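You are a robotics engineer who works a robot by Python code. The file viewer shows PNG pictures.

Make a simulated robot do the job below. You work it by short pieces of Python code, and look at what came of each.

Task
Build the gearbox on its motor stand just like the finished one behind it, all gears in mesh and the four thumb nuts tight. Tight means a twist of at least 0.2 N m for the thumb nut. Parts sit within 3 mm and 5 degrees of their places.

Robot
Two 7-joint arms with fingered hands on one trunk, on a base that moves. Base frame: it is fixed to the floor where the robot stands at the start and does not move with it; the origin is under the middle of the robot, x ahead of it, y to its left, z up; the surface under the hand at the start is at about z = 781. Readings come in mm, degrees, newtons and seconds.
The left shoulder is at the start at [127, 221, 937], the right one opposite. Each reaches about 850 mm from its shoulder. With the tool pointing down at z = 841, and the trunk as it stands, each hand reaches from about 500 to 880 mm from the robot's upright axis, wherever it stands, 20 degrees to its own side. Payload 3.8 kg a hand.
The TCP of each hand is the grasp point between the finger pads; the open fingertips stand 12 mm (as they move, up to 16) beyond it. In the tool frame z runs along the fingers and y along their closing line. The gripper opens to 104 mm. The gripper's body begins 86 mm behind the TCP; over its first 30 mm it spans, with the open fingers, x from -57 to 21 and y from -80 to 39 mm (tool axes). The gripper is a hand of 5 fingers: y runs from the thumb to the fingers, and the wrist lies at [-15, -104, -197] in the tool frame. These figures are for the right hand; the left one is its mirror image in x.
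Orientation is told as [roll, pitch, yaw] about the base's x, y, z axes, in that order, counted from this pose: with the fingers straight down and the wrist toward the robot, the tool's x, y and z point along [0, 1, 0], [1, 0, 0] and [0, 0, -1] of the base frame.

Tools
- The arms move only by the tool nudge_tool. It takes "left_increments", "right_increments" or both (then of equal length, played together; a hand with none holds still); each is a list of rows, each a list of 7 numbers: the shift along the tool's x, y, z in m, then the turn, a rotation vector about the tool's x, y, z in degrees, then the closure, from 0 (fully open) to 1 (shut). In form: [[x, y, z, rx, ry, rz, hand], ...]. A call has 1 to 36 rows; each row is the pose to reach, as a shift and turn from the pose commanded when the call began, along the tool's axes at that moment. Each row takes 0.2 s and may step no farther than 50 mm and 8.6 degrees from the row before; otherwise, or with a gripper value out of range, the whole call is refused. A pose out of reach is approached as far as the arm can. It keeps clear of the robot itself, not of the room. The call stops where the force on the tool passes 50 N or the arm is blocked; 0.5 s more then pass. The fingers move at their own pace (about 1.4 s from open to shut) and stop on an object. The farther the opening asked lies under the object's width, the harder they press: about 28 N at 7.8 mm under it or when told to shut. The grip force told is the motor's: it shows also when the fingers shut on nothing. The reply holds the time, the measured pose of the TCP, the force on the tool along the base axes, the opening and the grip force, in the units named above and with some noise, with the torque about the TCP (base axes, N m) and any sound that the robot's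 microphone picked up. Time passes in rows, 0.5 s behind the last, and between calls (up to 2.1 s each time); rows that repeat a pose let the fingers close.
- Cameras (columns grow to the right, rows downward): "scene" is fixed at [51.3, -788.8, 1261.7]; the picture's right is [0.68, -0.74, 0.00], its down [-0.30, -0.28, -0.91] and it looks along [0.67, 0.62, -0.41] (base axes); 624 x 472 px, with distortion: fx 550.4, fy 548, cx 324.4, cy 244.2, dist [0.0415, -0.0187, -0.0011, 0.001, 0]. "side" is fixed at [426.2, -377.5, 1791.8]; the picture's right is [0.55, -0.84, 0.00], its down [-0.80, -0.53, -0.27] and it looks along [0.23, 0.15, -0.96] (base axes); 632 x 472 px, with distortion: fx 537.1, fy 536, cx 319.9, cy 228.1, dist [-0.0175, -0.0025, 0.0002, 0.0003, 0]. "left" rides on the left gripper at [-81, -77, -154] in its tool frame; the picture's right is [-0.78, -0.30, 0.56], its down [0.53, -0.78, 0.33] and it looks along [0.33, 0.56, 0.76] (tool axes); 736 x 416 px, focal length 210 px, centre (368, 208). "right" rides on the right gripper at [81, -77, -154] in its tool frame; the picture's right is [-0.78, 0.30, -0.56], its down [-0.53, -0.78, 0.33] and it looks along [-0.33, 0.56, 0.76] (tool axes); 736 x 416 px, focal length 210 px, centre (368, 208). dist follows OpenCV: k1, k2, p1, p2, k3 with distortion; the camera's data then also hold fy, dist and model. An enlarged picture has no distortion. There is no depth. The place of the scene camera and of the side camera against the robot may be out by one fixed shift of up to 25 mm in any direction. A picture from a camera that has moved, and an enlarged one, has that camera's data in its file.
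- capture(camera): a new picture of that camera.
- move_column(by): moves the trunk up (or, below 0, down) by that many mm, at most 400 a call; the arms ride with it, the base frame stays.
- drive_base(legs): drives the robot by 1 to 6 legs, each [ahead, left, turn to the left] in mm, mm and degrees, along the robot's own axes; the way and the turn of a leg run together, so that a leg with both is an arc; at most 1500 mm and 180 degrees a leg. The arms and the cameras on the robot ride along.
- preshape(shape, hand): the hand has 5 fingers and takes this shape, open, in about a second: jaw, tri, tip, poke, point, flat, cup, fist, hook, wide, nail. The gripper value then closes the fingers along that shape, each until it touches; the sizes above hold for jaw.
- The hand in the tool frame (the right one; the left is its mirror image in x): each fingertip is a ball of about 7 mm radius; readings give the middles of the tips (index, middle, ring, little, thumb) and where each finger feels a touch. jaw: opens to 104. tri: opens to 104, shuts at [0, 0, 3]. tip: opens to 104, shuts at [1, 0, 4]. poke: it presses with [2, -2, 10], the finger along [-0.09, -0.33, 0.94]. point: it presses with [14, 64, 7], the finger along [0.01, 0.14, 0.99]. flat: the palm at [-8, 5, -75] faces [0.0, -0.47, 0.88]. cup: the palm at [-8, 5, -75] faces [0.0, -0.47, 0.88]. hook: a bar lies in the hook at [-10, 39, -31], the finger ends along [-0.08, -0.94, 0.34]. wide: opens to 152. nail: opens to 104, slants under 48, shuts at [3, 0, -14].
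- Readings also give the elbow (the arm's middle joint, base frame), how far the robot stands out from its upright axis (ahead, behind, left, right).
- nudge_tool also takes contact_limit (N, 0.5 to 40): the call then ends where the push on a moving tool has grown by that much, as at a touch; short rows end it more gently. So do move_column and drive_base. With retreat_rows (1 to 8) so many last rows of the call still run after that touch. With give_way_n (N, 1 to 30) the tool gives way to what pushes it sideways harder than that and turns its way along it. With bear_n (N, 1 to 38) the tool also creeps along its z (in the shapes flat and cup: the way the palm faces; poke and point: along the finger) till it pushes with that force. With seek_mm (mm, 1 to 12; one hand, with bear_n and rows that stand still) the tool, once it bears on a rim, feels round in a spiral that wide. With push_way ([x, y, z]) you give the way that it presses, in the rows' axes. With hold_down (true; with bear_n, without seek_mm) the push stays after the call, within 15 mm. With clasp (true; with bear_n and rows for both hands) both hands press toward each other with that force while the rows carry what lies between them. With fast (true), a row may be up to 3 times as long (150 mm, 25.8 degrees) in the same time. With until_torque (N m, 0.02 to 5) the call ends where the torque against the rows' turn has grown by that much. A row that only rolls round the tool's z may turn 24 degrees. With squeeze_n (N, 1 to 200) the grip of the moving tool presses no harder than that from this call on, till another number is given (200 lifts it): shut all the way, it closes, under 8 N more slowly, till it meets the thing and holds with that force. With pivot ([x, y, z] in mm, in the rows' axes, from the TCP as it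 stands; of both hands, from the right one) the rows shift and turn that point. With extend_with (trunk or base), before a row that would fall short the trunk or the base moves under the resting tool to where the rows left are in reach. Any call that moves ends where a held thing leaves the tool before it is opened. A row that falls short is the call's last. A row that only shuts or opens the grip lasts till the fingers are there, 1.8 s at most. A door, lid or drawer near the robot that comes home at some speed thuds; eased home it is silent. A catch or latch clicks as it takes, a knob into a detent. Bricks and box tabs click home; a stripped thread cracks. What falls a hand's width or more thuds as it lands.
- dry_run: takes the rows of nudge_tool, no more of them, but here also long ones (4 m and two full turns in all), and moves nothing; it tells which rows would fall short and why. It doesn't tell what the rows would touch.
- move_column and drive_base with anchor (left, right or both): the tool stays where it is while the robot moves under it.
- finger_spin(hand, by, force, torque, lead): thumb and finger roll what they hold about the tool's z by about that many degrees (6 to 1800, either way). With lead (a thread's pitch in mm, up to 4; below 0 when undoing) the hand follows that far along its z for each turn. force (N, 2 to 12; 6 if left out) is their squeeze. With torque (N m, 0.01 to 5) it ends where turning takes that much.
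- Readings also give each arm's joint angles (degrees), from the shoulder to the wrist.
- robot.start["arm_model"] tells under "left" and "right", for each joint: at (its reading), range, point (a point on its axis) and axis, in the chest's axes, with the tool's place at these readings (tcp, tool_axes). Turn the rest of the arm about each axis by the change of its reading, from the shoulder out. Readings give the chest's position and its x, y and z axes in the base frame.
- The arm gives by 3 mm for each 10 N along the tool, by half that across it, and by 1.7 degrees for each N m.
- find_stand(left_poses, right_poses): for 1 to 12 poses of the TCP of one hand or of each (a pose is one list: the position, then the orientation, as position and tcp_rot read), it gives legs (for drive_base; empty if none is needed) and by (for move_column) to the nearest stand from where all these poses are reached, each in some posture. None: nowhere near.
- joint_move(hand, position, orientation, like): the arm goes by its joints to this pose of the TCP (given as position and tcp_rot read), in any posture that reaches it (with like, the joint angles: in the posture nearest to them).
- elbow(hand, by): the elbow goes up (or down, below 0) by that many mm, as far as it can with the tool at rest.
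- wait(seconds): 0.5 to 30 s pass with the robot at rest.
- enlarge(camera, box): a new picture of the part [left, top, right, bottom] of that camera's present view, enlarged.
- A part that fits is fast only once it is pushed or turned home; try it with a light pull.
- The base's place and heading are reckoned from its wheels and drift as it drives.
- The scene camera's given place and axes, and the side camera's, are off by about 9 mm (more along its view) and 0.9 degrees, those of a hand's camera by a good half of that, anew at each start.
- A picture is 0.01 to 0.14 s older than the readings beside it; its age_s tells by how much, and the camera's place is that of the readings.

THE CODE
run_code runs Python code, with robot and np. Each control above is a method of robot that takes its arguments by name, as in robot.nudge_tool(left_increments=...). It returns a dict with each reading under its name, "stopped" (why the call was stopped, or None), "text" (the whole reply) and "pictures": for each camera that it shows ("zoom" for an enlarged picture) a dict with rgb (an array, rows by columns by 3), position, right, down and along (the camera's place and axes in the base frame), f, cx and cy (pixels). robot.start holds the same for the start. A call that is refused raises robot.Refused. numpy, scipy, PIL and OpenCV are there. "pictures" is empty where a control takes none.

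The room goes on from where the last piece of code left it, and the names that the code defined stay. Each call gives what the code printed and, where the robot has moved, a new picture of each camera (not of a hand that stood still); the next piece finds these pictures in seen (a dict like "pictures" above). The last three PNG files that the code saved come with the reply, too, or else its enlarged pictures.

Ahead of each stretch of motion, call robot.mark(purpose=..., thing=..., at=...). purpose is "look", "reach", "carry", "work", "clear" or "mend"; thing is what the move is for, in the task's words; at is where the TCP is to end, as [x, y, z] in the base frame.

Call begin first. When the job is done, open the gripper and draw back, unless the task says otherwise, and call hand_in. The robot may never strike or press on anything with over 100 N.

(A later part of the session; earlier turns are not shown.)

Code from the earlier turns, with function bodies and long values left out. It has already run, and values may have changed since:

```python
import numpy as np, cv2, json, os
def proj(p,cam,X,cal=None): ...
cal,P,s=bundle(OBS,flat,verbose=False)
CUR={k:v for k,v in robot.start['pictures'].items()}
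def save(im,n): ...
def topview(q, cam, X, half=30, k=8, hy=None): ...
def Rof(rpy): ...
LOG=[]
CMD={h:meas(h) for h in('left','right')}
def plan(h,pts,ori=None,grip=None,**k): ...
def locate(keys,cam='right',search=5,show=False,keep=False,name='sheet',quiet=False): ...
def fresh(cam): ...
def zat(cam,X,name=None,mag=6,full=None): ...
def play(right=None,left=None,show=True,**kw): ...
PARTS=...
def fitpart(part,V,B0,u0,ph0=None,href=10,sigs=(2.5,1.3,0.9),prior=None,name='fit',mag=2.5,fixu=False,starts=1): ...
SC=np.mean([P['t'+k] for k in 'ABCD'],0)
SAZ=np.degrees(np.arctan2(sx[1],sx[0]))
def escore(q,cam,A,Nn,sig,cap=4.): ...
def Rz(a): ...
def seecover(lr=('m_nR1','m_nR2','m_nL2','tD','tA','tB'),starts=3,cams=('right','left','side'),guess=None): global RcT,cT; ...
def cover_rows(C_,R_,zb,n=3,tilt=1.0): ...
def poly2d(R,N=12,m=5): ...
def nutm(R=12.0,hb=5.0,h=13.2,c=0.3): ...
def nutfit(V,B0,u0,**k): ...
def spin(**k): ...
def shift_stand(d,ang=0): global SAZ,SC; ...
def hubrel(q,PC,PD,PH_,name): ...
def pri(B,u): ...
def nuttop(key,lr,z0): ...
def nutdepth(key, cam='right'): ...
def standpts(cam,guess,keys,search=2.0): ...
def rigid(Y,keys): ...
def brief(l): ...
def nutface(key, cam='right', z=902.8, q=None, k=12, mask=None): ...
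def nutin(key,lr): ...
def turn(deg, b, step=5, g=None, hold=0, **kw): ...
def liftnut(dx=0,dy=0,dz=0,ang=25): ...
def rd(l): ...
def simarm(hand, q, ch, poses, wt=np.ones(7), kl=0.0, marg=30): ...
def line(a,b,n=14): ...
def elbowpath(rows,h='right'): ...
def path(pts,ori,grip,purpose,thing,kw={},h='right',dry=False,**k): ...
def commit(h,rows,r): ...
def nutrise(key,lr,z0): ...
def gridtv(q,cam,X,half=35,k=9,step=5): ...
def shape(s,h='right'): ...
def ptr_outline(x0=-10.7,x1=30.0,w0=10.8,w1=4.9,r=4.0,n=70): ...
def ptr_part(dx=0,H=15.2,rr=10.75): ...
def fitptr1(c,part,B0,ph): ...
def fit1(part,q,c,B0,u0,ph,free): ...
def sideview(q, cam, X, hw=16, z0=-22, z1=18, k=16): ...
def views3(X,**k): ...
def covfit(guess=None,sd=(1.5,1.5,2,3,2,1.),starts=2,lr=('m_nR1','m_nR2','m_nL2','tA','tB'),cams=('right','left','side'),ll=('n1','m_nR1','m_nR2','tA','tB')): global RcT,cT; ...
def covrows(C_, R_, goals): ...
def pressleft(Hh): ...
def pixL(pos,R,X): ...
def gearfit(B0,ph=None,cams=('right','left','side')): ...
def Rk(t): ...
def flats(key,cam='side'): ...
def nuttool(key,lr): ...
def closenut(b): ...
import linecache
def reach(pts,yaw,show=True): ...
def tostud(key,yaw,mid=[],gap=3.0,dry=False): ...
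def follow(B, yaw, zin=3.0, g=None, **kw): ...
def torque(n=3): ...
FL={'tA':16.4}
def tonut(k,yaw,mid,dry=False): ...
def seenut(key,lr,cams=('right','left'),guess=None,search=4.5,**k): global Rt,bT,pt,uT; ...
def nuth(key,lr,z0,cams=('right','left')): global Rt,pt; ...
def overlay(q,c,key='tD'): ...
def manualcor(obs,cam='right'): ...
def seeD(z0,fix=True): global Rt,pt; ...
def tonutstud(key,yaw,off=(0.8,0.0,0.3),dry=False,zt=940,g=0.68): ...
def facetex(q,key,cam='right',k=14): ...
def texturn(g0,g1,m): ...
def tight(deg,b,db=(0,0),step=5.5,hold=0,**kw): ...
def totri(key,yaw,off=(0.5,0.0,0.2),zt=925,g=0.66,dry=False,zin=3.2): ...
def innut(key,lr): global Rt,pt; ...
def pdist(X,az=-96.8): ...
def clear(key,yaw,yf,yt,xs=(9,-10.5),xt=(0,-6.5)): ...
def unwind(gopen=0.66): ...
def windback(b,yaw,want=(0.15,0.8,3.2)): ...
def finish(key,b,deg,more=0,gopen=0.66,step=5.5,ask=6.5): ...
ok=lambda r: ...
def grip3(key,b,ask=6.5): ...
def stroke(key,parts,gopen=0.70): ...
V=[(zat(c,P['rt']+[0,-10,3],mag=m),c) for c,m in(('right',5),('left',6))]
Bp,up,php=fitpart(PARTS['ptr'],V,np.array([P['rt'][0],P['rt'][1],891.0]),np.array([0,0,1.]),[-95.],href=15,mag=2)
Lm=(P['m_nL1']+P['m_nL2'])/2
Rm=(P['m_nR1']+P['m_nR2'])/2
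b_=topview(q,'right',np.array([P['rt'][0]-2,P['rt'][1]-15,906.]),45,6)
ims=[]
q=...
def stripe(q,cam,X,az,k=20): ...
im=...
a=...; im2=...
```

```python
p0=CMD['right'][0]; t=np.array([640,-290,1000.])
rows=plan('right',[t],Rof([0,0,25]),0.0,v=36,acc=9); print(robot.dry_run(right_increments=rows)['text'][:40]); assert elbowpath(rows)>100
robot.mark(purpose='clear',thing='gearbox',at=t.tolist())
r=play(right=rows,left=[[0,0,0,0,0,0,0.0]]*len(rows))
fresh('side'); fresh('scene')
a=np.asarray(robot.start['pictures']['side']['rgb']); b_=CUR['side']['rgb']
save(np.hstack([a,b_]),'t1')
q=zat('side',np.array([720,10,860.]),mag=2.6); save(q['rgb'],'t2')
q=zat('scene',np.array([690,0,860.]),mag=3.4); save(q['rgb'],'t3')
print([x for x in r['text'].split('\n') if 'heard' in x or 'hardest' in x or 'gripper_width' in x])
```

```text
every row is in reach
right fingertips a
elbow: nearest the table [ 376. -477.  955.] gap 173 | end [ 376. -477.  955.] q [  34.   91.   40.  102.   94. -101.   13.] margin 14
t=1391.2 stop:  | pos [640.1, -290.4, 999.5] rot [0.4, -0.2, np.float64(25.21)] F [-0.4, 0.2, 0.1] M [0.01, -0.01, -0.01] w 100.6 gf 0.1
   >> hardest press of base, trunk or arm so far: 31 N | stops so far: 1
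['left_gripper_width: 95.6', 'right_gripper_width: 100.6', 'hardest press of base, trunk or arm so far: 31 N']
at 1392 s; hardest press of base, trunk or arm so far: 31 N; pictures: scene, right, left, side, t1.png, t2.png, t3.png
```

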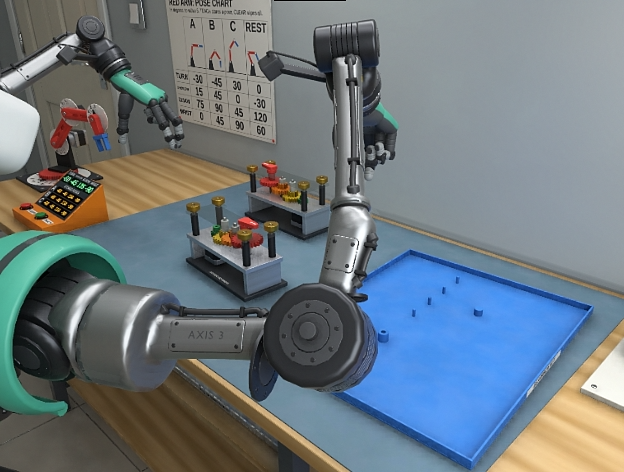

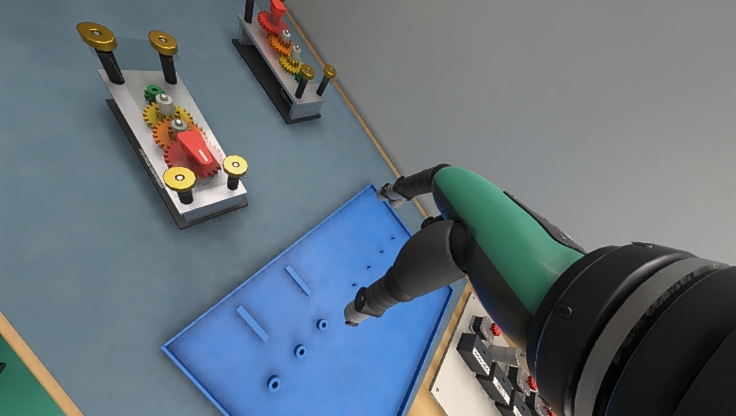

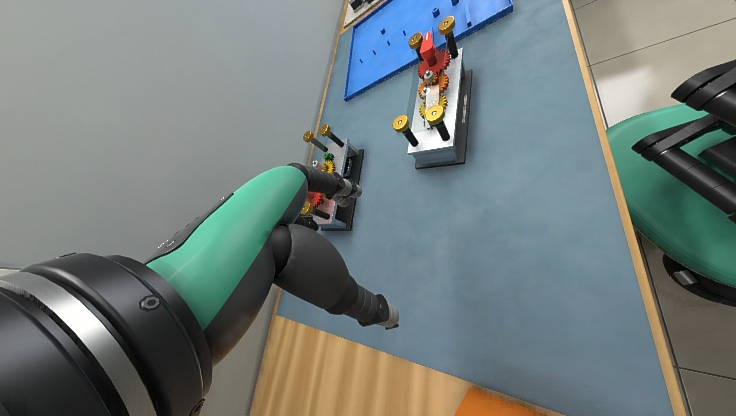

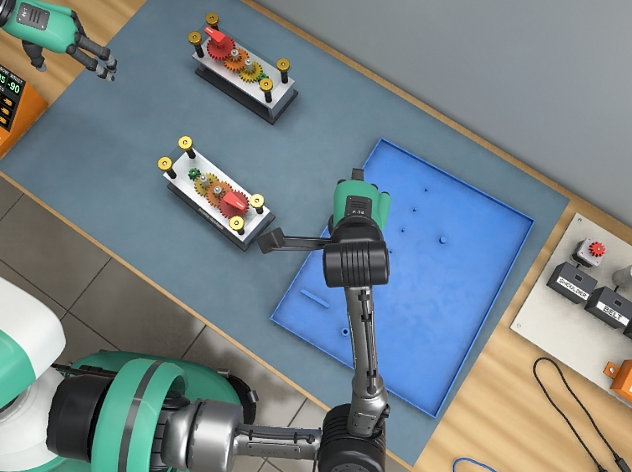

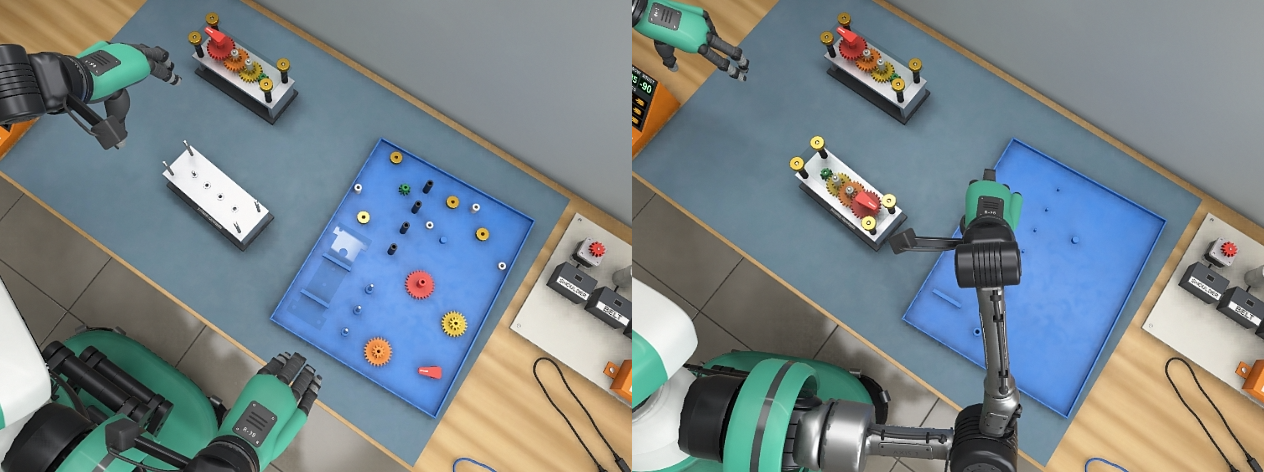

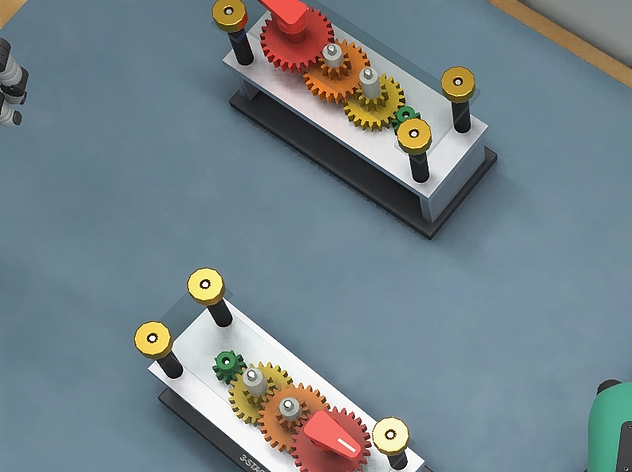

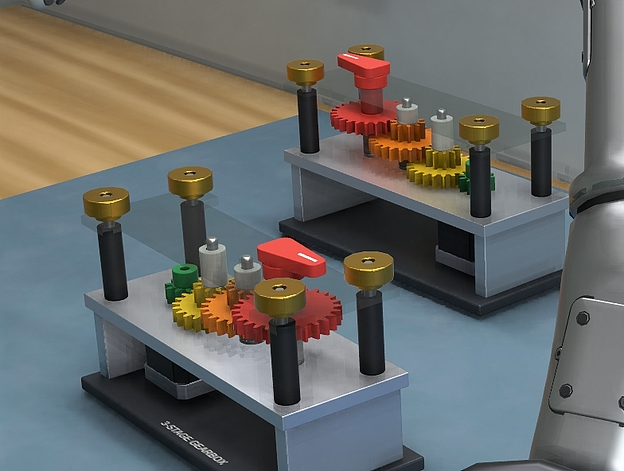

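Request:
hand_in()

```text
Handed in.
```

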